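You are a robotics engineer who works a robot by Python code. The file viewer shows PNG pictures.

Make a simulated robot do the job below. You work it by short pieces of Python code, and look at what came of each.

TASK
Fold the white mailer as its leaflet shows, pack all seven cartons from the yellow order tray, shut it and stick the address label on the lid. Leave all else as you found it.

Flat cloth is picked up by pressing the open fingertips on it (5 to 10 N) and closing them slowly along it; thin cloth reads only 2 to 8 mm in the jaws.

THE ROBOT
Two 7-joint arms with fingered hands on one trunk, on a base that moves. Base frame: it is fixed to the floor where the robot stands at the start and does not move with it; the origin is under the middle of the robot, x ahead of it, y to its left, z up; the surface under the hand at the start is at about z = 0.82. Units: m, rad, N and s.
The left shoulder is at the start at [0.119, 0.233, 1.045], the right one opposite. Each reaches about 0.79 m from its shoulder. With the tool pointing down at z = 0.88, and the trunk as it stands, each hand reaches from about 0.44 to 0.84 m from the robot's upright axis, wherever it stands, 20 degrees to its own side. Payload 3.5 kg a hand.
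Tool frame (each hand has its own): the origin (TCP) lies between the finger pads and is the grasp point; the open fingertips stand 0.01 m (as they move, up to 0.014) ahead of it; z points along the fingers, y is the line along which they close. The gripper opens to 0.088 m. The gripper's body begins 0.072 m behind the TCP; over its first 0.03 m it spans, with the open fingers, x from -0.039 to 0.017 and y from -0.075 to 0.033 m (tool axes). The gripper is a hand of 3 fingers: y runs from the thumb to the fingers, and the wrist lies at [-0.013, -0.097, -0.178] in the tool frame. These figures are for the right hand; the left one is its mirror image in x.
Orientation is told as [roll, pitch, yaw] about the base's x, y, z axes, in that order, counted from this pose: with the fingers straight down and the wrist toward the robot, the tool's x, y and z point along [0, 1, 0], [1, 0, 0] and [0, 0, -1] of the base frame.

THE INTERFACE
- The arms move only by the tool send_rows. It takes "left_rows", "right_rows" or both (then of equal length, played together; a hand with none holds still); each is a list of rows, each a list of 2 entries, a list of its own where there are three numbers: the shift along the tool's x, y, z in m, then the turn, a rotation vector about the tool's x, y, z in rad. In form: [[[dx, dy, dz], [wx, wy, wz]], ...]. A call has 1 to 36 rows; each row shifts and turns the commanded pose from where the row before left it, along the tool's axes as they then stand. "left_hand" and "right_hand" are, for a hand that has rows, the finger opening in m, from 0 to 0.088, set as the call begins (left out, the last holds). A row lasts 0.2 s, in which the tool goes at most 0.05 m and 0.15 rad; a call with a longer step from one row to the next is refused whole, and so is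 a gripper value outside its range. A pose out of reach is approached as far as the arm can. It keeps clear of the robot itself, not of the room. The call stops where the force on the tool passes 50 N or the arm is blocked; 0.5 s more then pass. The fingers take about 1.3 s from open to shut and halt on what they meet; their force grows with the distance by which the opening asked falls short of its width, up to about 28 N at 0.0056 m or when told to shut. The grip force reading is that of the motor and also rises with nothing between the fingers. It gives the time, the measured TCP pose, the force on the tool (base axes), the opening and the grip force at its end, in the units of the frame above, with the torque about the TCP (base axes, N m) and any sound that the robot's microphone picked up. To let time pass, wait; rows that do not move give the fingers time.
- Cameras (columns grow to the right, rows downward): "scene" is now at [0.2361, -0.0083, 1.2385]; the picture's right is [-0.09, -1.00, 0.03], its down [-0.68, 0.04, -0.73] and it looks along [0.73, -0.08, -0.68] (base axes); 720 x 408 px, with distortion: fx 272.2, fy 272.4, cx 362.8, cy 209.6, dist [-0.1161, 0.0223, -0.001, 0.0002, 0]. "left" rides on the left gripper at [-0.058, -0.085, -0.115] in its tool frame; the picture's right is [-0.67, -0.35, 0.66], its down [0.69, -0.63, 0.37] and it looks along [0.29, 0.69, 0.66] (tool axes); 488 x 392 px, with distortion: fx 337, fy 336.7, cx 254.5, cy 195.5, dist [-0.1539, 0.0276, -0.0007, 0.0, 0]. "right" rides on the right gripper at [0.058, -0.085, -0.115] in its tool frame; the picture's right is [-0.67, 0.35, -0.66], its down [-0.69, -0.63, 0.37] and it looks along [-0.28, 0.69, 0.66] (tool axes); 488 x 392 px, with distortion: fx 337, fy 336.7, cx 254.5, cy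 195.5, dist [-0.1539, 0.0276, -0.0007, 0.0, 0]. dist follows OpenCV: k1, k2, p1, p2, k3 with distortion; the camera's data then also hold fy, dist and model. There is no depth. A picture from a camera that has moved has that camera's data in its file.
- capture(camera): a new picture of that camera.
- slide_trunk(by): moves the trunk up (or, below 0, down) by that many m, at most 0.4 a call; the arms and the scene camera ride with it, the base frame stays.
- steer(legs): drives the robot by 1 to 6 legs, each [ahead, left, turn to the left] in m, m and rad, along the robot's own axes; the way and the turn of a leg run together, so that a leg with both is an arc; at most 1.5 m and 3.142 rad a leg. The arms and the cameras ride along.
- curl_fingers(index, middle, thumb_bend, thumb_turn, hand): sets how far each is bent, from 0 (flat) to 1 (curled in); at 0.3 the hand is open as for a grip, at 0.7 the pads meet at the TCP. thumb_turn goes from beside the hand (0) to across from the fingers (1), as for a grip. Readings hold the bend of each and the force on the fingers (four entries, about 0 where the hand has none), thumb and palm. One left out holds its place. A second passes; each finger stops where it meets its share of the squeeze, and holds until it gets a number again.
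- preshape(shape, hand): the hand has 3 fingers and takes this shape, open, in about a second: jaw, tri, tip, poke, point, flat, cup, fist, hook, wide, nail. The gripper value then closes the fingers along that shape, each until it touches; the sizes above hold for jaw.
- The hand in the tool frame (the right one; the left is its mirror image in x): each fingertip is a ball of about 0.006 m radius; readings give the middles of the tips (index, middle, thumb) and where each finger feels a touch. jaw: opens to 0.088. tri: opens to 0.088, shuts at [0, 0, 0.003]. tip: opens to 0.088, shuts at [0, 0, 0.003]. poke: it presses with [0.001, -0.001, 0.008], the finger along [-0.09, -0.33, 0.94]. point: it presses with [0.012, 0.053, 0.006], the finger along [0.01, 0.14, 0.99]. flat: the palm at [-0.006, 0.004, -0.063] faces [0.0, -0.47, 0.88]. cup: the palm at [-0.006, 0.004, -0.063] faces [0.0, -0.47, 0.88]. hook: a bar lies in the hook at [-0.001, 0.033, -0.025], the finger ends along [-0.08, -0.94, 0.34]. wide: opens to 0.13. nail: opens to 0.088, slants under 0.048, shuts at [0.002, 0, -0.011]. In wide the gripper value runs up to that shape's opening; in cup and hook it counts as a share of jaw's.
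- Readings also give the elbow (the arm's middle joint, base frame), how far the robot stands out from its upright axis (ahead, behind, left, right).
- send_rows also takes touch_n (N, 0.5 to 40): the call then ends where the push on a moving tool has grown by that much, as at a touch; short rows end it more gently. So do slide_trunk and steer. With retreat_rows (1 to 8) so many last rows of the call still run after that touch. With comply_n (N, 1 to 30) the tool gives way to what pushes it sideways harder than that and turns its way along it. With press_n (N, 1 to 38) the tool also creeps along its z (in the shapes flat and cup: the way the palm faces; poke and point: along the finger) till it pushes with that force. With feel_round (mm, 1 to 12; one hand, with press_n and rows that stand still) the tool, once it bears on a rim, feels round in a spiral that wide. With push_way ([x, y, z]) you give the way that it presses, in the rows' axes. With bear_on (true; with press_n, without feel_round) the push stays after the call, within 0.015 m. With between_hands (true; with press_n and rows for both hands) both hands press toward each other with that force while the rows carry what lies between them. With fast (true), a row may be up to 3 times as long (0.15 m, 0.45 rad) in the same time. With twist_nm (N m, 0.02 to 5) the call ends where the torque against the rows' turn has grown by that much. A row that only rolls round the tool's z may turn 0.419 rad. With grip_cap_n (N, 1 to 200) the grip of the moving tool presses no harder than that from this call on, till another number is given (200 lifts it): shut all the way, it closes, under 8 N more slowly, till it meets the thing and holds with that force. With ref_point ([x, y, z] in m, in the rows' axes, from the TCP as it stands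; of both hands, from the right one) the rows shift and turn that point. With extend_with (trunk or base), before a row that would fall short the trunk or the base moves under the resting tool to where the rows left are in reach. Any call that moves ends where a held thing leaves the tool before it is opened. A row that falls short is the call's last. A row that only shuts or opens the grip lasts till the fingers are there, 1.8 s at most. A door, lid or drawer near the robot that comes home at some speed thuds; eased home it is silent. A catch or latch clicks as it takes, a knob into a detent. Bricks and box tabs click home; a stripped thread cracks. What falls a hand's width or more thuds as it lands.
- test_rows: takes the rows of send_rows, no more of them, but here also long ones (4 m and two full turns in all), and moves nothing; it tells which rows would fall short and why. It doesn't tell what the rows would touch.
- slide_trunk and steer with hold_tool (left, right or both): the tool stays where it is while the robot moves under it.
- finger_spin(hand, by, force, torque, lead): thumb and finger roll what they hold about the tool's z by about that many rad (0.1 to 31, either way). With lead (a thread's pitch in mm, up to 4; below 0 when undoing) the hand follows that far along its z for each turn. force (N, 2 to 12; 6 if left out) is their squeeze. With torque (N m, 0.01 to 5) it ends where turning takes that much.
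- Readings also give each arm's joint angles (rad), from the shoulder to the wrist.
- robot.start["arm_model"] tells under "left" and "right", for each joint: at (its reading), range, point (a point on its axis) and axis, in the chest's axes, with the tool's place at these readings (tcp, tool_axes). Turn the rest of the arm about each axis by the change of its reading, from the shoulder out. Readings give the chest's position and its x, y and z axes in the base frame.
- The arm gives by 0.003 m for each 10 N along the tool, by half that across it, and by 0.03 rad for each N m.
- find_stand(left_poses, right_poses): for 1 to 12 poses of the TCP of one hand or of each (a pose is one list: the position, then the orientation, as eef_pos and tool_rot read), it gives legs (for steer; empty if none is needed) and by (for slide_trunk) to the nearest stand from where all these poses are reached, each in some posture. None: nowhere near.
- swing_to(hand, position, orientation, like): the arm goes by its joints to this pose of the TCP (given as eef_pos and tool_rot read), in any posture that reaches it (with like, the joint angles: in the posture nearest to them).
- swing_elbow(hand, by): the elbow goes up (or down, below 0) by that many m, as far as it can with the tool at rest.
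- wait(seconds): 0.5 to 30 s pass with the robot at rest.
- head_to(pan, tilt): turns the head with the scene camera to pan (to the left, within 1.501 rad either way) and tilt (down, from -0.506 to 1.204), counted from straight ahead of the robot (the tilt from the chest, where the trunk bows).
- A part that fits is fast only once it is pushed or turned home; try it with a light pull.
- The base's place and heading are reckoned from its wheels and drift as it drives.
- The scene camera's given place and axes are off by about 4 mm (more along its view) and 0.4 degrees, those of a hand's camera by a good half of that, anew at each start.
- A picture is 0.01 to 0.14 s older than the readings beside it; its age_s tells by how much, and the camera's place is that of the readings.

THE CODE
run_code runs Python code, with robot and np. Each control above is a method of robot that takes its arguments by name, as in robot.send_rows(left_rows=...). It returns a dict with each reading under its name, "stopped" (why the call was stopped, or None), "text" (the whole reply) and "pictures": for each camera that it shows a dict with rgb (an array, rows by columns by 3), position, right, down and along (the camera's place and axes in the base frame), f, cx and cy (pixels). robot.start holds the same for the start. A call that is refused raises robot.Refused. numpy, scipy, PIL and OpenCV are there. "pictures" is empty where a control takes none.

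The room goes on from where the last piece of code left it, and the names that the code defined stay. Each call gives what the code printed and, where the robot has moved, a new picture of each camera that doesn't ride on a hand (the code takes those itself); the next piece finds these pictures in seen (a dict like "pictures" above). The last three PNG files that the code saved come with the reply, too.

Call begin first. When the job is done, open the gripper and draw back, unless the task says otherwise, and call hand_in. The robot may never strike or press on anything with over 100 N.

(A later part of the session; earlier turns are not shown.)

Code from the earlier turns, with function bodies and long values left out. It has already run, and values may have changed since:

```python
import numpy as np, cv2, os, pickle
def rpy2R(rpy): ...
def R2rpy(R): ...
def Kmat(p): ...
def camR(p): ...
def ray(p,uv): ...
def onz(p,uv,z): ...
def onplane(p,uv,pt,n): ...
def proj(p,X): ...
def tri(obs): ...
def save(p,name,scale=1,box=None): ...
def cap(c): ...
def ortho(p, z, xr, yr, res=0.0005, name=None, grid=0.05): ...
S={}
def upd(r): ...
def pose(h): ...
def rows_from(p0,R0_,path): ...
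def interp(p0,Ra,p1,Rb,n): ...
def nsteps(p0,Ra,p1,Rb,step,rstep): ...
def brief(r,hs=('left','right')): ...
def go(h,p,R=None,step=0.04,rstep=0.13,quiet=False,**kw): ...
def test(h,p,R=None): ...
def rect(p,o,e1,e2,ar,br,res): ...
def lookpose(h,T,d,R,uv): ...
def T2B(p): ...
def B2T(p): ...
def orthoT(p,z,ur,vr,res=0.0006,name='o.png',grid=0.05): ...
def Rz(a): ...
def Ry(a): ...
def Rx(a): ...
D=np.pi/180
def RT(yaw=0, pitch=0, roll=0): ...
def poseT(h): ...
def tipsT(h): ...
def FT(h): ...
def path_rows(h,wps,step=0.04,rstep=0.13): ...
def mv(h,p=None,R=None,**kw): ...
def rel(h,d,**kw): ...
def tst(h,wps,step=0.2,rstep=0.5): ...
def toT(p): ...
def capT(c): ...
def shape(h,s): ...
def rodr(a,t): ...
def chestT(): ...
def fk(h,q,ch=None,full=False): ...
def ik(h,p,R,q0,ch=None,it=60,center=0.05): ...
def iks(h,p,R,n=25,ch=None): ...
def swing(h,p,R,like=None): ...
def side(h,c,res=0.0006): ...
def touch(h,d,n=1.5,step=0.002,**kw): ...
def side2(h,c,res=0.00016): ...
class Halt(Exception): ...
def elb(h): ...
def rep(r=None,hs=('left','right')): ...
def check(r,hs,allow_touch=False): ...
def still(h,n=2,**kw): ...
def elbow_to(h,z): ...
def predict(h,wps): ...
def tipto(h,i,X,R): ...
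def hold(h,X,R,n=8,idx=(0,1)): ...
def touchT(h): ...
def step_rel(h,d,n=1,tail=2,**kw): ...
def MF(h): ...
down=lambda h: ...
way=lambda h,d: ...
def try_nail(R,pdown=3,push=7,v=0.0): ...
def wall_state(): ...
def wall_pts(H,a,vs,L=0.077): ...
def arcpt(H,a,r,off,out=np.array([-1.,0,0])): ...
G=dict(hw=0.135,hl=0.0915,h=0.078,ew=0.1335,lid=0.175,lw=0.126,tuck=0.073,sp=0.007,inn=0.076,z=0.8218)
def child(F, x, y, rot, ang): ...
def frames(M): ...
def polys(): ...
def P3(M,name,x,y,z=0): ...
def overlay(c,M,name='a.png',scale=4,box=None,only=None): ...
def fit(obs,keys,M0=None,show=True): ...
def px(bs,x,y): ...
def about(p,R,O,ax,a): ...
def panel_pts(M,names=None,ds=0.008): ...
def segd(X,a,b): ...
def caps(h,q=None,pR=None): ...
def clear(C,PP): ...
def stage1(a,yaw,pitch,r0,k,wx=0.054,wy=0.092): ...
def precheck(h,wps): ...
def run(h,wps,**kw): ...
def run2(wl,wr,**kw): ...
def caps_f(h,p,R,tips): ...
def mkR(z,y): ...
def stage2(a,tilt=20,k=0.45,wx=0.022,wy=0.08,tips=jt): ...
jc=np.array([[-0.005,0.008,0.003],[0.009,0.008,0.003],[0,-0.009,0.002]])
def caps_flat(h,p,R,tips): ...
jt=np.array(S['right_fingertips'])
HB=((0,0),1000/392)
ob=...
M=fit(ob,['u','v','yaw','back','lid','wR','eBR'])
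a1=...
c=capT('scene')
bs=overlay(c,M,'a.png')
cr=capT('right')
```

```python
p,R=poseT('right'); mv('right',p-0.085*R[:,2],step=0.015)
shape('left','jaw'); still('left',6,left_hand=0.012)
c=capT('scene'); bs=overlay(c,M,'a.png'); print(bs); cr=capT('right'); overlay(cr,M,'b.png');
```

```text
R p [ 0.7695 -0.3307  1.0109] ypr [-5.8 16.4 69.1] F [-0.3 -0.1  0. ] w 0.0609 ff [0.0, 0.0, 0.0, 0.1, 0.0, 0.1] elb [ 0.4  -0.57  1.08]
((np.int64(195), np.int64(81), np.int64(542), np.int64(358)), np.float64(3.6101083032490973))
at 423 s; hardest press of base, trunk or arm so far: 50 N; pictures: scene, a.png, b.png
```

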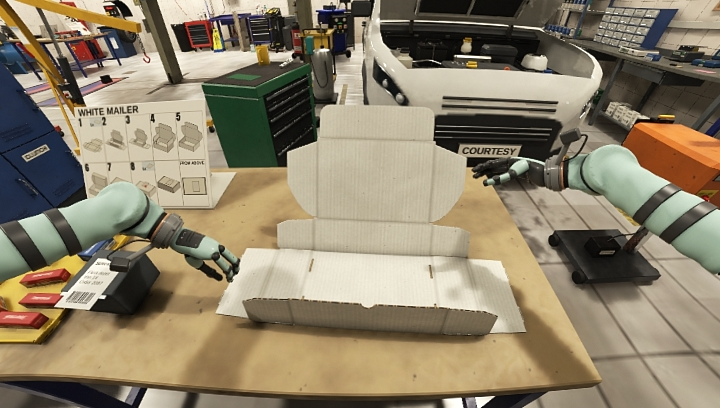

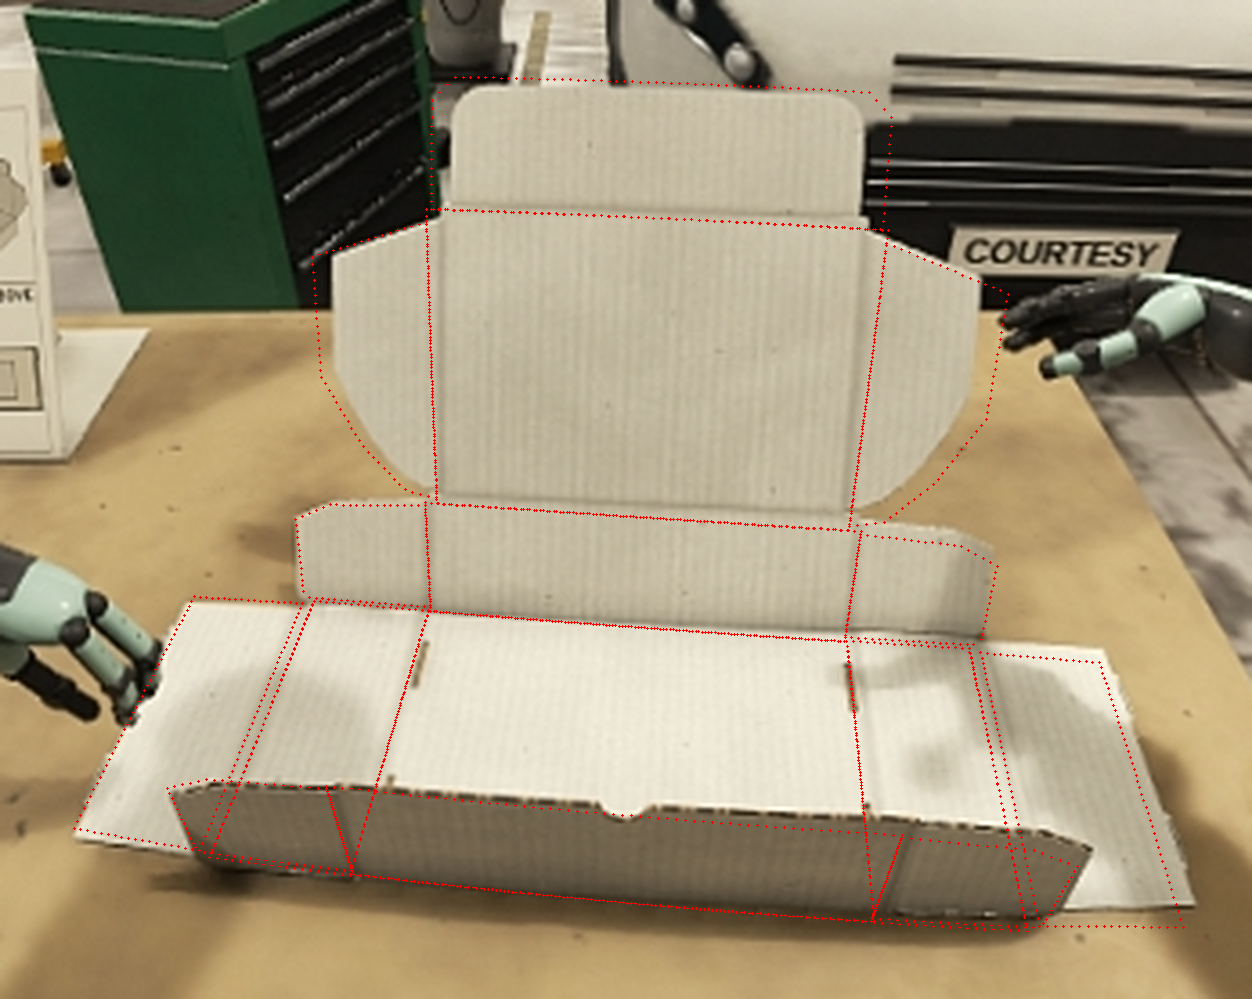

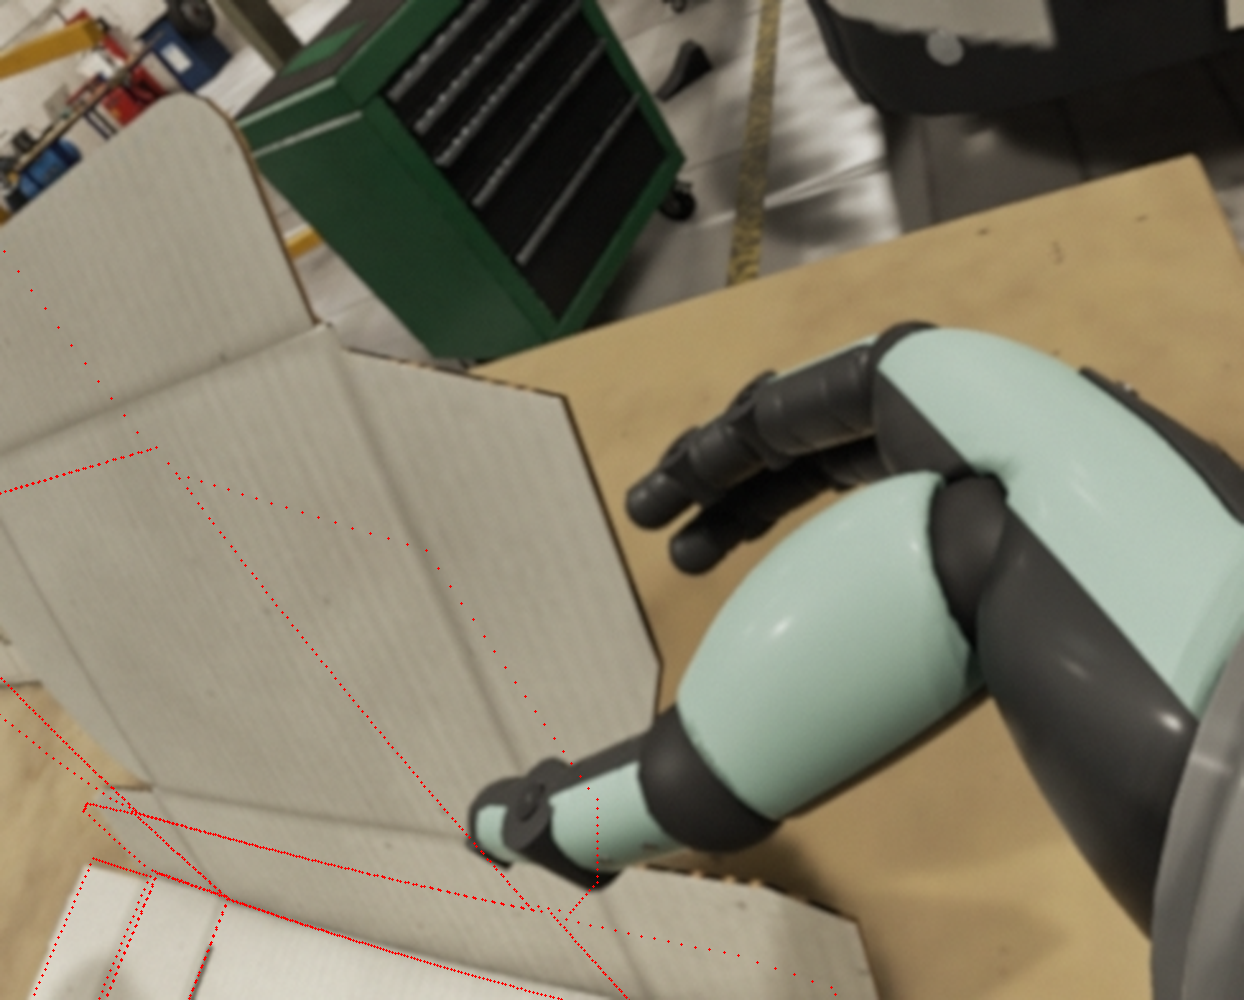

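```python
ob=[(c,'iL',(.076,.0865),px(bs,75,838)),(c,'iL',(.076,-.0865),px(bs,192,602)),(c,'iR',(.076,-.0865),px(bs,1195,906)),(c,'iR',(.076,.0865),px(bs,1103,649)),
 (c,'wL',(.068,-.15),px(bs,333,256)),(c,'wR',(.068,.15),px(bs,980,278)),(c,'eBL',(.086,-.06),px(bs,296,518)),(c,'eBR',(.086,.06),px(bs,995,550)),
 (cr,'wR',(.068,.15),px(HB,563,396)),(cr,'wR',(.068,.078),px(HB,660,662)),(cr,'wR',(0,.172),px(HB,345,350)),(cr,'eBR',(.086,.06),px(HB,856,920)),(c,'eFL',(.086,.06),px(bs,170,793)),(c,'eFR',(.086,-.06),px(bs,1092,849))]
M=fit(ob,['u','v','yaw','back','lid','wR','front'])
def stage3(a,tilt=22,k=0.8,wx=0.034,wy=0.082,lid=0):
    m=dict(M,back=a,wR=0,lid=lid); X=P3(m,'wR',wx,wy,0)
    b=(a if a<70 else 70+k*(a-70))*D; Q=Rz(M['yaw']*D)
    e=np.array([np.cos(b),0,np.sin(b)])
    R=Q@mkR(np.cos(tilt*D)*np.array([0,1,0])-np.sin(tilt*D)*e,[np.sin(b),0,-np.cos(b)])
    return X-R@[0,-0.001,0.003],R
print(predict('right',[stage3(62,wx=0.11)]+[stage3(a) for a in(62,90,120,142)]))
jcl=jc*[-1,1,1]
for a in(62,90,120,142):
    p,R=stage3(a); m=dict(M,back=a,wR=0); C=caps('right',None,(p,R)); C.update(caps_f('right',p,R,jcl))
    print(a,clear(C,panel_pts(m,['lid','wR','eBR','back','iR','sR','eFR','front'])))
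for d,lat,pitch,yaw in[(0.06,0.2,-8,-90),(0.055,0.203,0,-95)]:
    R=RT(yaw+M['yaw'],pitch); p=P3(M,'base',-G['hl']+d,lat,0.010); pr=predict('left',[(p+[0,0,0.1],R),(p,R)]); print(d,pr)
    C=caps('left',pr['q'],(p,R)); C.update(caps_f('left',p,R,jc))
    for a in (120,136): print('  ',clear(C,panel_pts(dict(M,back=a,lid=9),['lid','wL','eBL','back','tuck','eFL','front'])))
```

```text
{'u': 0.6434, 'v': -0.1034, 'yaw': -3.8756, 'back': 59.5289, 'lid': -0.3273, 'wR': 6.6732, 'front': 94.4224} res 2.3
{'elb': array([ 0.21, -0.51,  0.85]), 'zmin': np.float64(0.847), 'margin': 0.29, 'err': np.float64(0.0), 'q': array([ 0.09,  0.65, -0.03,  2.09,  2.04, -0.5 , -0.2 ])}
62 {'wrist': (0.071, 'wR'), 'flange': (0.052, 'wR'), 'cam': (0.087, 'wR'), 'camarm': (0.091, 'wR'), 'palm': (0.019, 'wR'), 'idx': (0.002, 'wR'), 'mid': (0.002, 'wR'), 'thb': (0.02, 'wR'), 'tht': (0.003, 'wR')}
90 {'wrist': (0.069, 'wR'), 'flange': (0.051, 'wR'), 'cam': (0.083, 'wR'), 'camarm': (0.088, 'wR'), 'palm': (0.019, 'wR'), 'idx': (0.003, 'wR'), 'mid': (0.001, 'wR'), 'thb': (0.018, 'wR'), 'tht': (0.002, 'wR')}
120 {'wrist': (0.067, 'wR'), 'flange': (0.049, 'wR'), 'cam': (0.078, 'wR'), 'camarm': (0.083, 'wR'), 'palm': (0.021, 'wR'), 'idx': (0.003, 'wR'), 'mid': (0.001, 'wR'), 'thb': (0.016, 'wR'), 'tht': (0.002, 'wR')}
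142 {'wrist': (0.037, 'eFR'), 'flange': (0.029, 'eFR'), 'cam': (0.075, 'wR'), 'camarm': (0.071, 'eFR'), 'palm': (0.021, 'wR'), 'idx': (0.003, 'wR'), 'mid': (0.0, 'wR'), 'thb': (0.011, 'eFR'), 'tht': (0.002, 'wR')}
0.06 {'elb': array([0.42, 0.38, 1.07]), 'zmin': np.float64(1.068), 'margin': 0.13, 'err': np.float64(0.0), 'q': array([ 1.23,  1.21, -1.21,  1.64,  2.55, -1.11, -0.98])}
   {'upper': (0.274, 'tuck'), 'fore': (0.079, 'wL'), 'wrist': (0.041, 'wL'), 'flange': (0.035, 'wL'), 'cam': (0.079, 'eFL'), 'camarm': (0.083, 'wL'), 'palm': (0.033, 'wL'), 'idx': (0.04, 'eFL'), 'mid': (0.038, 'wL'), 'thb': (0.045, 'eFL'), 'tht': (0.051, 'eFL')}
   {'upper': (0.233, 'tuck'), 'fore': (0.095, 'wL'), 'wrist': (0.047, 'wL'), 'flange': (0.031, 'wL'), 'cam': (0.079, 'eFL'), 'camarm': (0.076, 'wL'), 'palm': (-0.005, 'wL'), 'idx': (0.02, 'wL'), 'mid': (-0.001, 'wL'), 'thb': (0.029, 'wL'), 'tht': (0.051, 'eFL')}
0.055 {'elb': array([0.43, 0.37, 1.08]), 'zmin': np.float64(1.078), 'margin': 0.16, 'err': np.float64(0.0), 'q': array([ 1.31,  1.19, -1.26,  1.66,  2.44, -1.2 , -0.88])}
   {'upper': (0.267, 'tuck'), 'fore': (0.06, 'wL'), 'wrist': (0.024, 'wL'), 'flange': (0.022, 'wL'), 'cam': (0.081, 'eFL'), 'camarm': (0.068, 'wL'), 'palm': (0.031, 'wL'), 'idx': (0.032, 'eFL'), 'mid': (0.046, 'wL'), 'thb': (0.041, 'eFL'), 'tht': (0.048, 'eFL')}
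   {'upper': (0.23, 'tuck'), 'fore': (0.085, 'wL'), 'wrist': (0.036, 'wL'), 'flange': (0.02, 'wL'), 'cam': (0.08, 'wL'), 'camarm': (0.065, 'wL'), 'palm': (-0.007, 'wL'), 'idx': (0.027, 'wL'), 'mid': (0.008, 'wL'), 'thb': (0.021, 'wL'), 'tht': (0.048, 'eFL')}
at 423 s; hardest press of base, trunk or arm so far: 50 N; pictures: none, as the robot has not moved
```

```python
R=RT(-88+M['yaw'],-8); p=P3(M,'base',-G['hl']+0.068,0.19,0.011)
mv('left',p+[0,0.02,0.07],R,quiet=True); mv('left',p+[0,0,0.012],R,quiet=True); mv('left',p+[0,0,0.002],R,step=0.005,quiet=True)
r=still('left',8,press_n=20,push_way=down('left'),bear_on=True); rep(r,('left',)); print(touchT('left'))
mv('right',*stage3(60,wx=0.11),w=0.04,quiet=True); elbow_to('right',1.15); mv('right',*stage3(60),step=0.012)
still('right',6,right_hand=0.0,grip_cap_n=10); rep(None,('right',)); print(predict('right',[stage3(a) for a in(90,120,142)]))
for a0,a1 in((60,80),(80,100),(100,122)):
    run('right',[stage3(a) for a in np.linspace(a0,a1,9)[1:]],quiet=True); print(a1,FT('right').round(1),FT('left').round(1),S['right_finger forces'],elb('right'))
    if np.linalg.norm(FT('right'))>10: break
c=capT('scene'); bs=overlay(c,dict(M,back=a1-4,lid=7),'a.png'); print(bs)
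```

```text
L p [0.6328 0.0886 0.8353] ypr [-91.7  -7.6  -0.1] F [-0.5  1.5 18.7] w 0.0106 ff [0.0, 0.1, 0.0, 0.0, 17.8, 0.0] elb [0.42 0.37 1.07]
   >> left_mean force: [1.11, 3.88, 18.58]
   >> left_still pressing with: 20
   >> left_touch: [-, -, [-0.0032, -0.0147, 0.0101]]
   >> right_mean force: [0.0, 0.16, -0.08]
[None, None, array([0.6299, 0.1019, 0.8233])]
L p [0.6326 0.0875 0.8351] ypr [-91.6  -7.6  -0.1] F [-0.5  0.3 20.8] w 0.0129 ff [0.1, 0.0, 0.1, 0.0, 20.2, 0.1] elb [0.42 0.37 1.07]
R p [ 0.8013 -0.3513  0.9596] ypr [-4.3 29.6 68.1] F [0.2 0.7 0.4] w 0.0391 ff [0.0, 0.0, 0.0, 0.0, 0.0, 0.1] elb [ 0.44 -0.53  1.08]
   >> left_still pressing with: 20
   >> left_touch: [-, -, [-0.0031, -0.0155, 0.0105]]
   >> right hand out of reach, approached as far as the arm can: row 1
Traceback (most recent call last):
  File "code70", line 5, in <module>
    mv('right',*stage3(60,wx=0.11),w=0.04,quiet=True); elbow_to('right',1.15); mv('right',*stage3(60),step=0.012)
                                                       ~~~~~~~~^^^^^^^^^^^^^^
Halt: reach/lean
at 431 s; hardest press of base, trunk or arm so far: 50 N; pictures: scene
```

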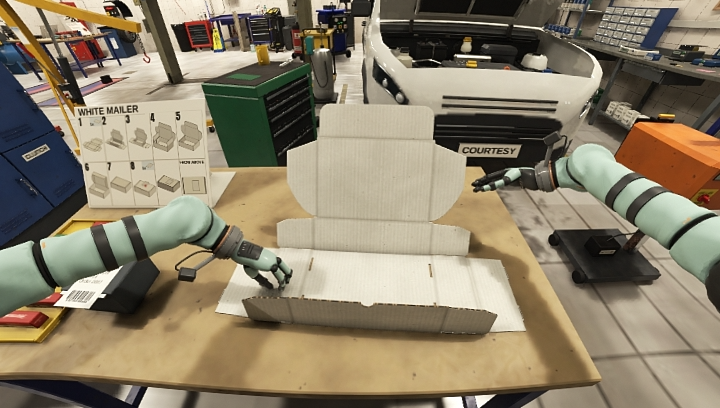

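```python
def elbow_to(h,z):
    d=z-elb(h)[2]
    if abs(d)>0.015:
        r=upd(robot.swing_elbow(hand=h,by=float(d)))
        if r['stopped'] or 'leant' in r['text']: rep(r); raise Halt('elbow')
print(S['right_joint angles'])
mv('right',*stage3(60),step=0.012)
still('right',6,right_hand=0.0,grip_cap_n=10); rep(None,('right',)); print(predict('right',[stage3(a) for a in(90,120,142)]))
for a0,a1 in((60,80),(80,100),(100,122)):
    run('right',[stage3(a) for a in np.linspace(a0,a1,9)[1:]],quiet=True); print(a1,FT('right').round(1),FT('left').round(1),S['right_finger forces'],elb('right'))
    if np.linalg.norm(FT('right'))>10: break
    if elb('right')[2]<1.0: elbow_to('right',1.05)
c=capT('scene'); bs=overlay(c,dict(M,back=a1-4,lid=7),'a.png'); print(bs)
```

```text
[1.353, 1.126, -1.105, 0.995, 2.742, -1.126, 0.915]
R p [ 0.8041 -0.2777  0.9613] ypr [-3.7 30.1 68. ] F [ 0.1 -0.4  0.5] w 0.0391 ff [0.0, 0.0, 0.0, 0.1, 0.0, 0.0] elb [ 0.46 -0.51  1.06]
   >> left_still pressing with: 20
   >> left_touch: [-, -, [-0.0034, -0.0155, 0.0101]]
R p [ 0.8039 -0.2769  0.9623] ypr [-3.7 30.1 68.1] F [ 0.4  0.7 -0.6] w 0.0 ff [6.7, 2.0, 0.0, 0.0, 8.6, 0.0] elb [ 0.46 -0.51  1.06]
{'elb': array([ 0.21, -0.51,  0.85]), 'zmin': np.float64(0.846), 'margin': 0.41, 'err': np.float64(0.0), 'q': array([ 0.1 ,  0.66, -0.03,  2.1 ,  2.03, -0.49, -0.19])}
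80 [1.  1.4 2.6] [-1.6  1.5 22.7] [6.4, 2.7, 0.1, 0.0, 8.7, 0.0] [ 0.4015 -0.5668  1.0648]
100 [1.  3.1 4.6] [-0.3 -0.7 18. ] [6.4, 3.7, 0.0, 0.0, 9.0, 0.1] [ 0.3503 -0.5998  1.0673]
122 [-1.5  3.6  6.2] [ 0.1 -0.4 21.2] [5.4, 5.1, 0.0, 0.1, 9.1, 0.1] [ 0.2894 -0.6045  0.9913]
((np.int64(197), np.int64(192), np.int64(543), np.int64(352)), np.float64(3.7572254335260116))
at 442 s; hardest press of base, trunk or arm so far: 50 N; pictures: scene, a.png
```

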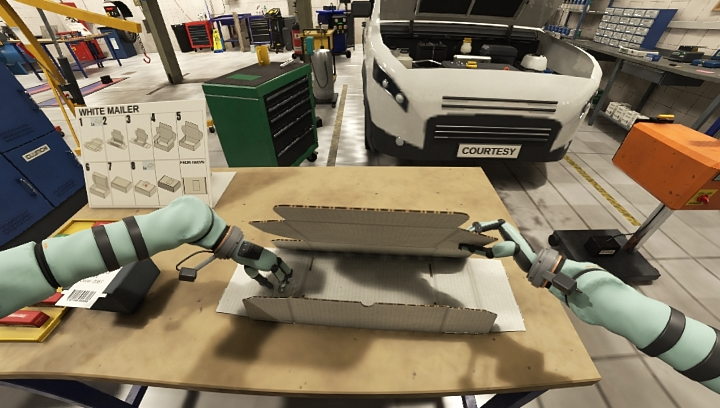

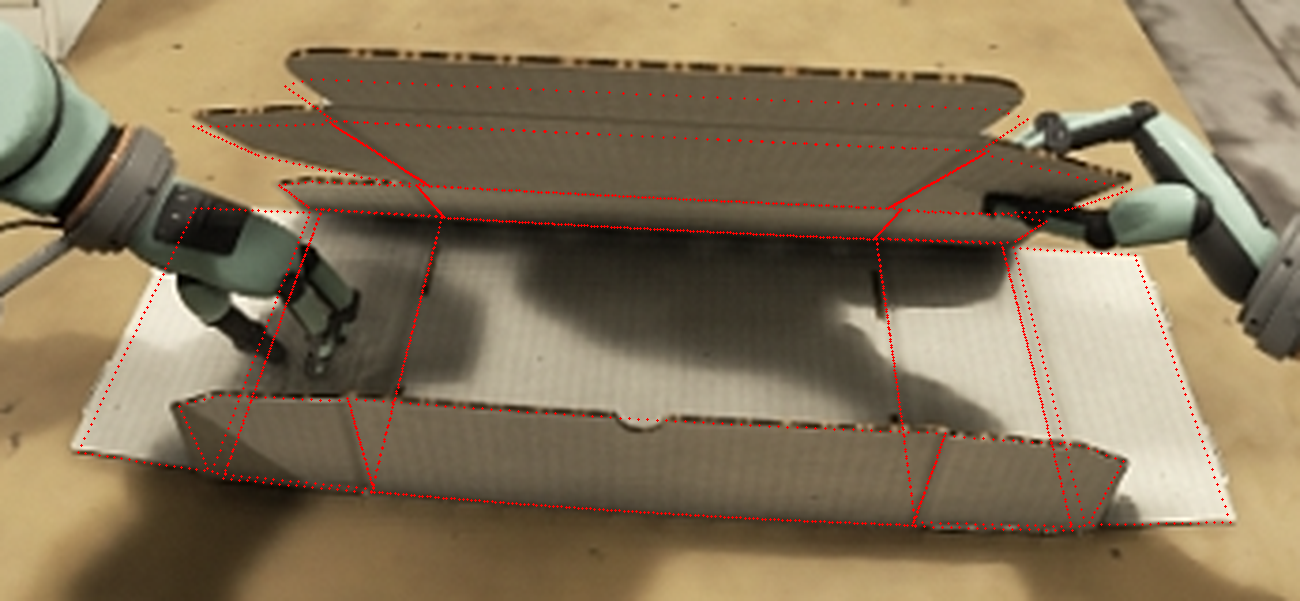

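```python
rel('left',[0,0.005,0.012],quiet=True,step=0.006); rel('left',[0.0,0.07,0.02],quiet=True); print(FT('right').round(1))
for a0,a1 in((122,132),(132,142)):
    run('right',[stage3(a) for a in np.linspace(a0,a1,6)[1:]],quiet=True); print(a1,FT('right').round(1),S['right_finger forces'],elb('right'))
upd(robot.wait(seconds=2)); print(MF('right'))
c=capT('scene'); bs=overlay(c,dict(M,back=137,lid=7),'a.png'); overlay(capT('left'),dict(M,back=137,lid=7),'b.png')
run('right',[stage3(a) for a in np.linspace(142,104,12)[1:]],quiet=True); print(FT('right').round(1))
still('right',5,right_hand=0.045); 
p,R=stage3(98); mv('right',p,R,quiet=True); mv('right',*stage3(98,wx=0.115),step=0.015)
M.update(back=92,lid=0)
c=capT('scene'); bs=overlay(c,M,'c.png'); print(bs)
```

```text
[-2.7  0.9  4.8]
L p [0.6321 0.1635 0.8571] ypr [-91.8  -8.   -0.1] F [ 0.8 -0.  -0.4] w 0.011 ff [0.1, 0.0, 0.0, 0.0, 0.0, 0.1] elb [0.39 0.4  1.08]
R p [ 0.6174 -0.2656  0.9435] ypr [ -4.  -29.3  68. ] F [-1.3 -0.7  2.5] w 0.0003 ff [6.4, 4.9, 0.1, 0.0, 9.5, 0.0] elb [ 0.25 -0.57  0.91]
   >> right_touch: [[0.0044, 0.0004, 0.0045], [-0.0101, 0.0024, 0.0057], [0.0005, -0.003, 0.0008]]
Traceback (most recent call last):
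  File "code72", line 4, in <module>
    run('right',[stage3(a) for a in np.linspace(a0,a1,6)[1:]],quiet=True); print(a1,FT('right').round(1),S['right_finger forces'],elb('right'))
    ~~~^^^^^^^^^^^^^^^^^^^^^^^^^^^^^^^^^^^^^^^^^^^^^^^^^^^^^^^^^^^^^^^^^^
  File "code58", line 13, in run
    precheck(h,wps); return _run(h,wps,**kw)
                            ~~~~^^^^^^^^^^^^
Halt: low elbow right
at 446 s; hardest press of base, trunk or arm so far: 50 N; pictures: scene
```

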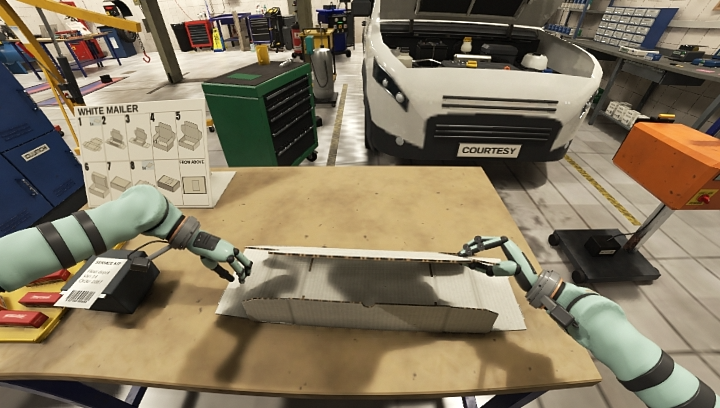

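```python
elbow_to('right',1.05); print(elb('right'),S['right_joint angles'],fk('right',S['right_joint angles'],full=True)[2][5]); print(predict('right',[stage3(142)]))
run('right',[stage3(a) for a in np.linspace(132,142,6)[1:]],quiet=True); print(FT('right').round(1),S['right_finger forces'],elb('right'))
upd(robot.wait(seconds=2)); print(MF('right'))
c=capT('scene'); bs=overlay(c,dict(M,back=137,lid=7),'a.png'); overlay(capT('left'),dict(M,back=137,lid=7),'b.png')
run('right',[stage3(a) for a in np.linspace(142,104,12)[1:]],quiet=True); print(FT('right').round(1))
still('right',5,right_hand=0.045); 
p,R=stage3(98); mv('right',p,R,quiet=True); mv('right',*stage3(98,wx=0.115),step=0.015)
M.update(back=92,lid=0)
c=capT('scene'); bs=overlay(c,M,'c.png'); print(bs)
```

```text
[ 0.2588 -0.59    0.9448] [0.251, 1.103, -0.288, 2.129, 2.361, -0.086, -0.333] [ 0.492  -0.4274  0.9448]
{'elb': array([ 0.22, -0.55,  0.88]), 'zmin': np.float64(0.876), 'margin': 0.41, 'err': np.float64(0.0), 'q': array([ 0.12,  0.82, -0.14,  2.1 ,  2.3 , -0.31, -0.47])}
L p [0.6339 0.1649 0.8557] ypr [-91.8  -8.   -0.1] F [-0.9  0.1  0.5] w 0.011 ff [0.1, 0.0, 0.0, 0.1, 0.0, 0.0] elb [0.39 0.4  1.08]
R p [ 0.5981 -0.2651  0.922 ] ypr [ -4.2 -37.8  68.1] F [ 1.2 -0.7  2.8] w 0.0003 ff [6.1, 6.8, 0.0, 0.1, 9.6, 0.1] elb [ 0.22 -0.55  0.88]
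   >> right_touch: [[0.0039, 0.0005, 0.0052], [-0.0105, 0.0042, 0.006], [0.0008, -0.0032, 0.0001]]
Traceback (most recent call last):
  File "code73", line 3, in <module>
    run('right',[stage3(a) for a in np.linspace(132,142,6)[1:]],quiet=True); print(FT('right').round(1),S['right_finger forces'],elb('right'))
    ~~~^^^^^^^^^^^^^^^^^^^^^^^^^^^^^^^^^^^^^^^^^^^^^^^^^^^^^^^^^^^^^^^^^^^^
  File "code58", line 13, in run
    precheck(h,wps); return _run(h,wps,**kw)
                            ~~~~^^^^^^^^^^^^
Halt: low elbow right
at 449 s; hardest press of base, trunk or arm so far: 50 N; pictures: scene
```

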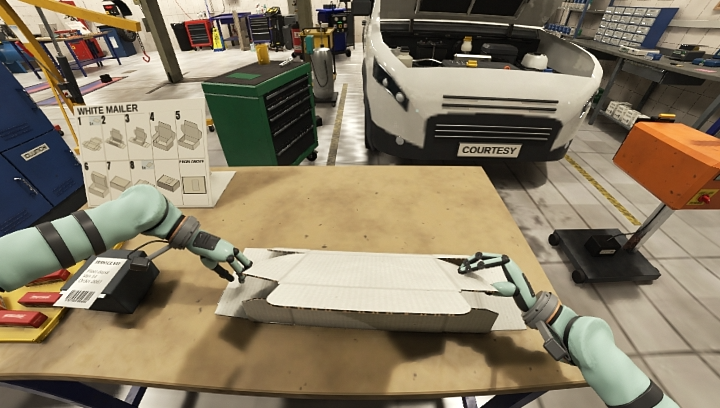

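```python
upd(robot.wait(seconds=2)); print(MF('right'))
c=capT('scene'); bs=overlay(c,dict(M,back=137,lid=7),'a.png'); overlay(capT('left'),dict(M,back=137,lid=7),'b.png')
run('right',[stage3(a) for a in np.linspace(142,104,12)[1:]],quiet=True); print(FT('right').round(1))
still('right',5,right_hand=0.045); 
p,R=stage3(98); mv('right',p,R,quiet=True); mv('right',*stage3(98,wx=0.115),step=0.015)
M.update(back=92,lid=0)
c=capT('scene'); bs=overlay(c,M,'c.png'); print(bs)
```

```text
[-0.1 -0.2  3.4]
[-0.1  0.8  2. ]
R p [ 0.6969 -0.3505  0.9827] ypr [-3.9 -2.6 68.1] F [-0.4  0.6  0.1] w 0.0441 ff [0.1, 0.1, 0.0, 0.1, 0.1, 0.0] elb [ 0.31 -0.61  1.05]
((np.int64(195), np.int64(92), np.int64(545), np.int64(352)), np.float64(3.7142857142857144))
at 459 s; hardest press of base, trunk or arm so far: 50 N; pictures: scene, a.png, b.png, c.png
```

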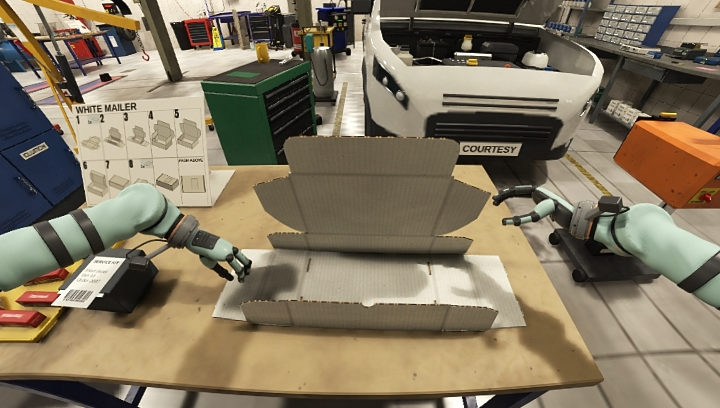

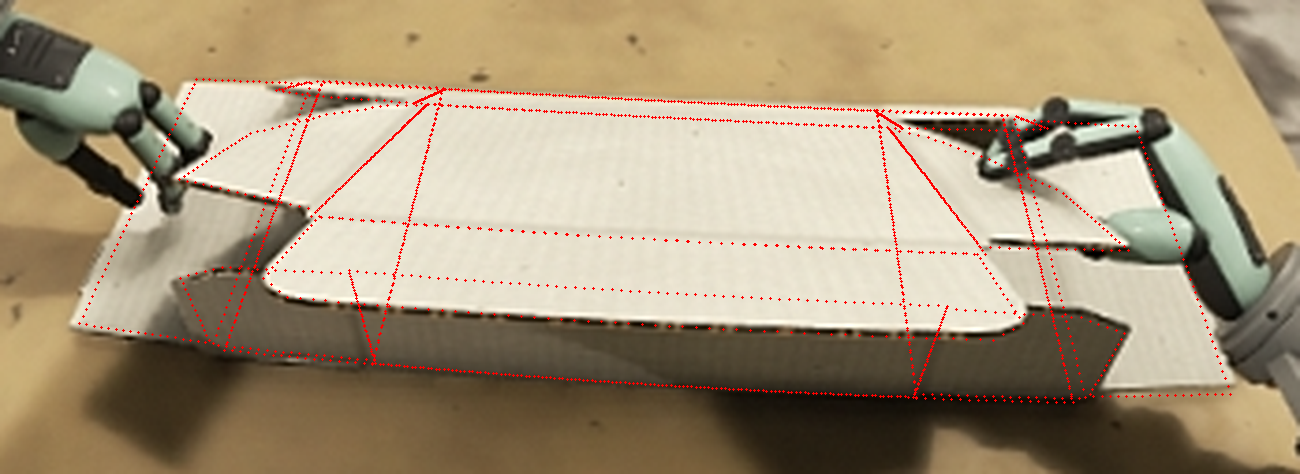

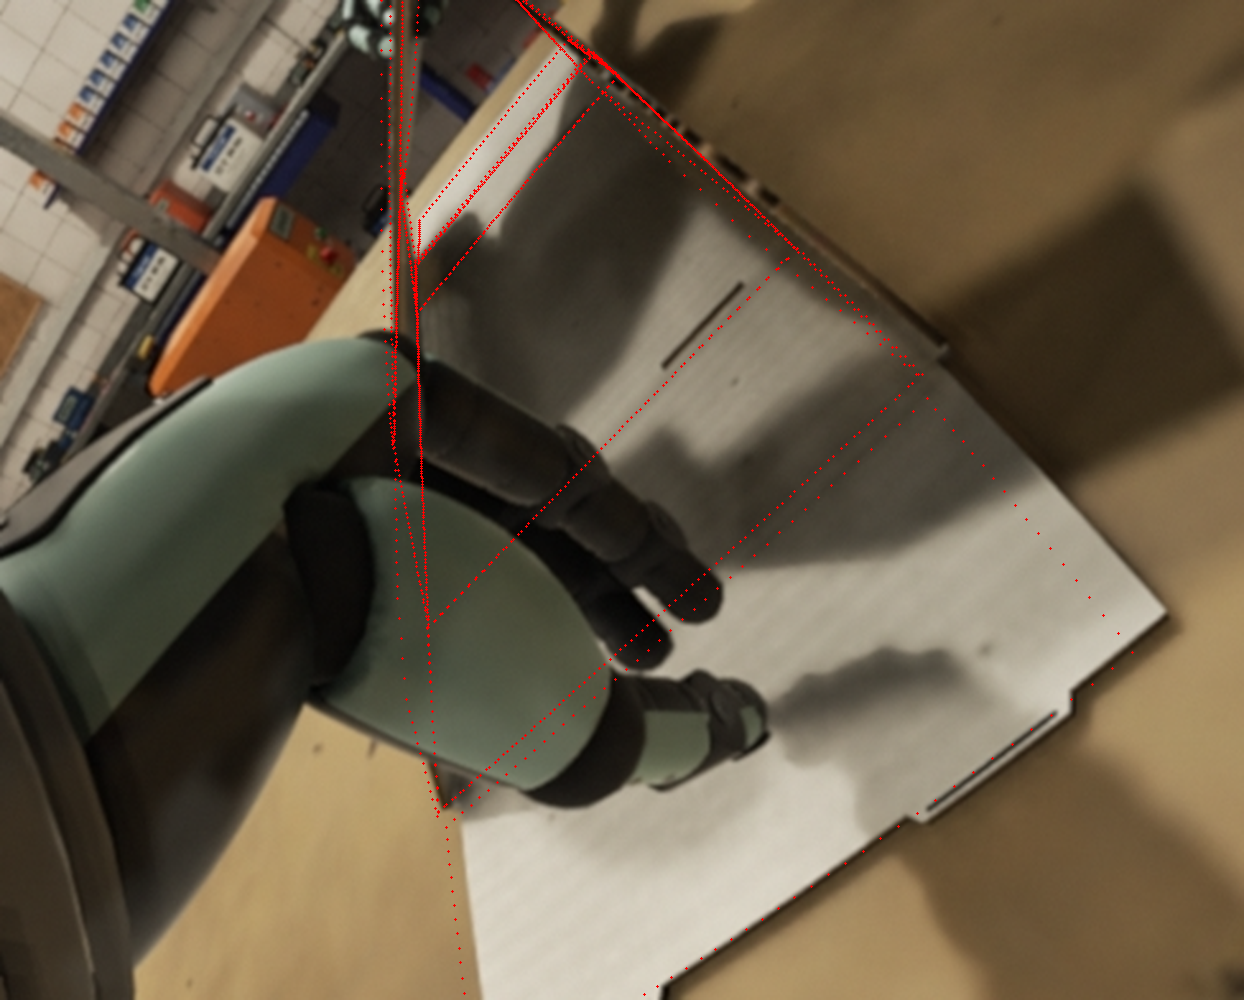

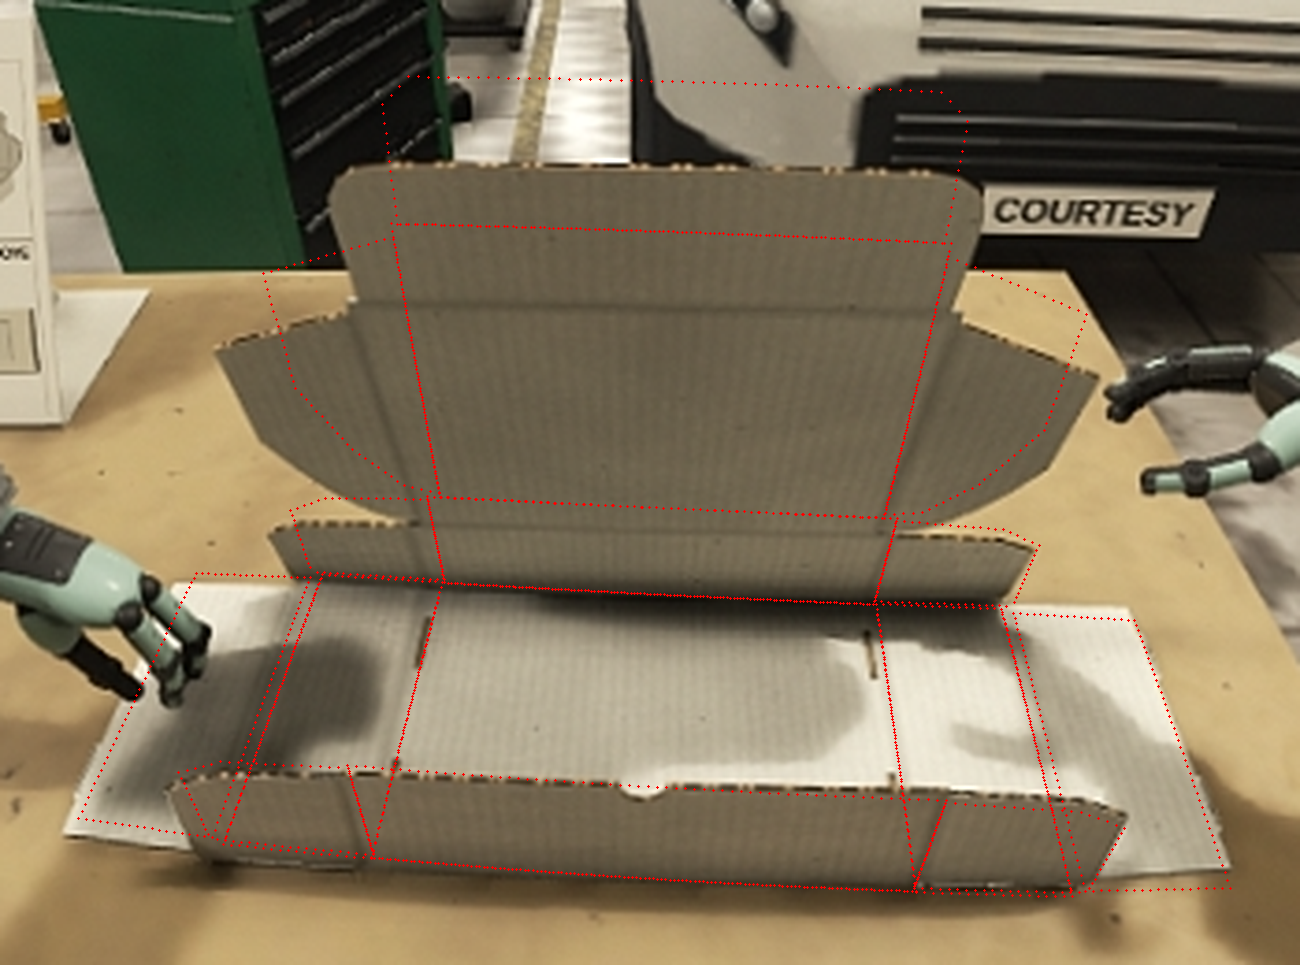

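```python
ob=[(c,'iL',(.076,.0865),px(bs,63,835)),(c,'iL',(.076,-.0865),px(bs,175,584)),(c,'iR',(.076,-.0865),px(bs,1229,868)),(c,'iR',(.076,.0865),px(bs,1129,608)),
 (c,'wL',(.068,-.15),px(bs,216,348)),(c,'wR',(.068,.15),px(bs,1099,376)),(c,'eBL',(.086,-.06),px(bs,269,534)),(c,'eBR',(.086,.06),px(bs,1035,549)),
 (c,'lid',(.179,0),px(bs,655,308)),(c,'lid',(0,0),px(bs,655,528)),(c,'eFL',(.086,.06),px(bs,166,790)),(c,'eFR',(.086,-.06),px(bs,1126,816))]
M=fit(ob,['u','v','yaw','back','lid','wR','front'])
upd(robot.wait(seconds=20))
c=capT('scene'); bs=overlay(c,M,'c.png'); print(bs)
```

```text
{'u': 0.6418, 'v': -0.1009, 'yaw': -1.8877, 'back': 101.6923, 'lid': 2.4518, 'wR': 5.4626, 'front': 93.3169} res 2.0
((np.int64(193), np.int64(118), np.int64(544), np.int64(350)), np.float64(3.7037037037037037))
at 479 s; hardest press of base, trunk or arm so far: 50 N; pictures: scene, c.png
```

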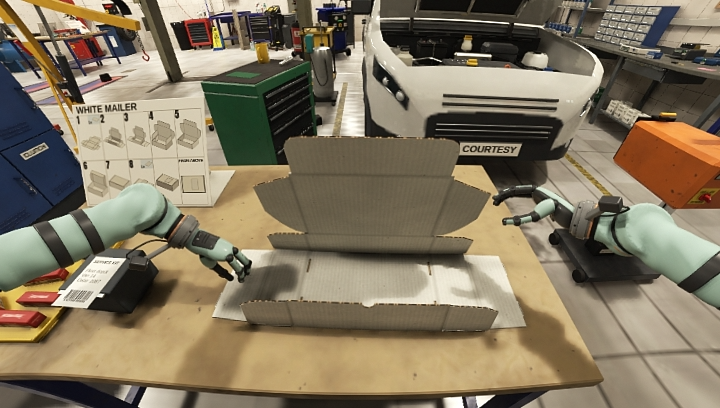

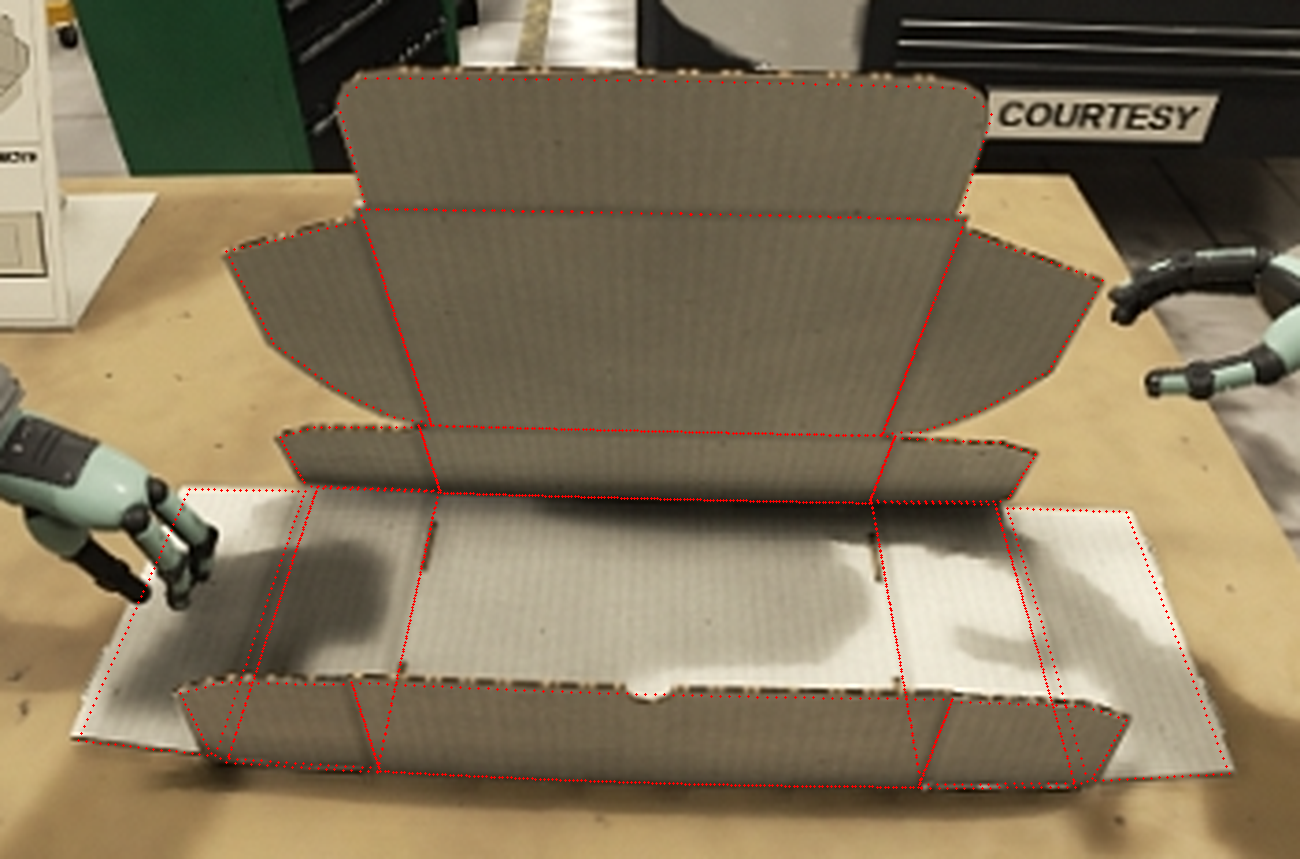

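```python
ALL=list(polys().keys())
def tipsfor(h,w):
    sx=1 if h=='right' else -1; return np.array([[sx*0.005,w/2+0.006,0.003],[-sx*0.009,w/2+0.006,0.003],[0,-w/2-0.007,0.003]])
def report(h,p,R,m,tips,q=None,skip=(),thr=0.03):
    C=caps(h,q,(p,R)); C.update(caps_f(h,p,R,tips)); d=clear(C,panel_pts(m,[k for k in ALL if k not in skip]))
    return {k:v for k,v in d.items() if v[0]<thr}
def holdpose(h,d=0.07,lat=0.06,yaw=85,pitch=0):
    s=1 if h=='left' else -1
    return P3(M,'base',-G['hl']+d,s*lat,0.011),RT(-s*yaw+M['yaw'],pitch)
p,R=holdpose('left'); pr=predict('left',[(p+[0,0,0.1],R),(p,R)]); print(pr,report('left',p,R,M,jc,pr['q'],skip=('base',)))
def backear(h,a,tilt=32,w=0.07,r=0.064,z=0.042):
    s=1 if h=='left' else -1; n='eBL' if s>0 else 'eBR'
    m=dict(M,back=M['back'] if a<5 else max(93,M['back']-(a-5)*0.4)); m[n]=a
    X=P3(m,n,r,-s*z,-0.0075); Q=Rz(M['yaw']*D)
    R=Q@Rz(s*0*D)@mkR([0,-s*np.cos(tilt*D),-np.sin(tilt*D)],[1,0,0])
    return X-R@tipsfor(h,w)[:2].mean(0),R,m
wp=[backear('right',a)[:2] for a in(-12,30,60,90,125)]; print(predict('right',wp))
for a in(-12,0,30,60,90,125):
    p,R,m=backear('right',a); print(a,p,report('right',p,R,dict(m,eBR=max(a,0)),tipsfor('right',0.07)))
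```

```text
{'elb': array([0.49, 0.3 , 1.08]), 'zmin': np.float64(1.075), 'margin': 0.27, 'err': np.float64(0.0), 'q': array([ 1.49,  0.93, -1.39,  1.73,  2.04, -0.9 , -0.32])} {'fore': (0.014, 'wL'), 'wrist': (0.017, 'wL')}
{'elb': array([ 0.41, -0.56,  1.12]), 'zmin': np.float64(1.026), 'margin': 0.4, 'err': np.float64(0.0), 'q': array([ 1.56,  1.31, -1.88,  2.1 ,  2.33,  0.43,  0.18])}
-12 [ 0.6975 -0.2989  0.8704] {'palm': (0.023, 'eBR'), 'idx': (0.014, 'eBR'), 'mid': (0.012, 'eBR')}
0 [ 0.6846 -0.3014  0.8677] {'palm': (0.025, 'eBR'), 'idx': (0.002, 'eBR'), 'mid': (-0.001, 'eBR')}
30 [ 0.6583 -0.2957  0.8657] {'idx': (-0.0, 'eBR'), 'mid': (0.003, 'eBR')}
60 [ 0.6328 -0.2742  0.8643] {'idx': (-0.001, 'eBR'), 'mid': (0.005, 'eBR')}
90 [ 0.6215 -0.2428  0.8637] {'wrist': (0.016, 'eFR'), 'flange': (0.015, 'eFR'), 'palm': (0.027, 'eFR'), 'idx': (-0.001, 'eBR'), 'mid': (0.005, 'eBR'), 'thb': (0.025, 'eFR'), 'tht': (0.025, 'eFR')}
125 [ 0.6301 -0.205   0.8641] {'wrist': (-0.001, 'eFR'), 'flange': (0.007, 'eFR'), 'palm': (0.027, 'eFR'), 'idx': (0.001, 'eBR'), 'mid': (0.004, 'eBR')}
at 479 s; hardest press of base, trunk or arm so far: 50 N; pictures: none, as the robot has not moved
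```

```python
def be(h,a,**k): return backear(h,a,tilt=32+max(0,a)*0.15,z=0.046,**k)
for a in(0,45,90,125):
    p,R,m=be('right',a); print(a,report('right',p,R,m,tipsfor('right',0.07)))
p,R=holdpose('left',0.06,0.06,80); pr=predict('left',[(p+[0,0,0.1],R),(p,R)]); print(report('left',p,R,M,jc,pr['q'],skip=('base',)))
def dohold(h,p,R,n=14,via=None):
    run(h,(via or [])+[(p+[0,0,0.10],R),(p+[0,0,0.014],R)],quiet=True,w=0.012); mv(h,p+[0,0,0.003],R,step=0.005,quiet=True)
    r=still(h,7,press_n=n,push_way=down(h),bear_on=True); rep(None,(h,))
dohold('left',p,R,via=[([0.60,0.15,0.94],None)])
p,R,m=be('right',-14)
run('right',[(p+[0,-0.06,0.04],R),(p,R)],w=0.07,step=0.02,grip_cap_n=200)
cr=capT('right'); overlay(cr,M,'b.png');
```

```text
0 {'palm': (0.027, 'eBR'), 'idx': (0.001, 'eBR'), 'mid': (-0.001, 'eBR')}
45 {'idx': (-0.002, 'eBR'), 'mid': (0.005, 'eBR')}
90 {'flange': (0.028, 'eFR'), 'idx': (-0.002, 'eBR'), 'mid': (0.006, 'eBR'), 'thb': (0.025, 'eFR'), 'tht': (0.025, 'eFR')}
125 {'wrist': (0.027, 'eFR'), 'idx': (-0.001, 'eBR'), 'mid': (0.005, 'eBR')}
{}
L p [ 0.6111 -0.0393  0.8333] ypr [-81.9   0.3  -0.1] F [-0.3  2.3 13.9] w 0.0119 ff [4.0, 0.0, 0.2, 0.0, 9.7, 0.0] elb [0.48 0.31 1.08]
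R p [ 0.6998 -0.2971  0.8752] ypr [-2.1 -0.1 58. ] F [ 0.8  0.8 -0.3] w 0.0725 ff [0.1, 0.1, 0.0, 0.0, 0.1, 0.0] elb [ 0.35 -0.59  1.03]
   >> left_still pressing with: 14
   >> left_touch: [[-0.0074, 0.0122, 0.0103], -, [-0.0041, -0.0159, 0.0097]]
at 486 s; hardest press of base, trunk or arm so far: 50 N; pictures: scene, b.png
```

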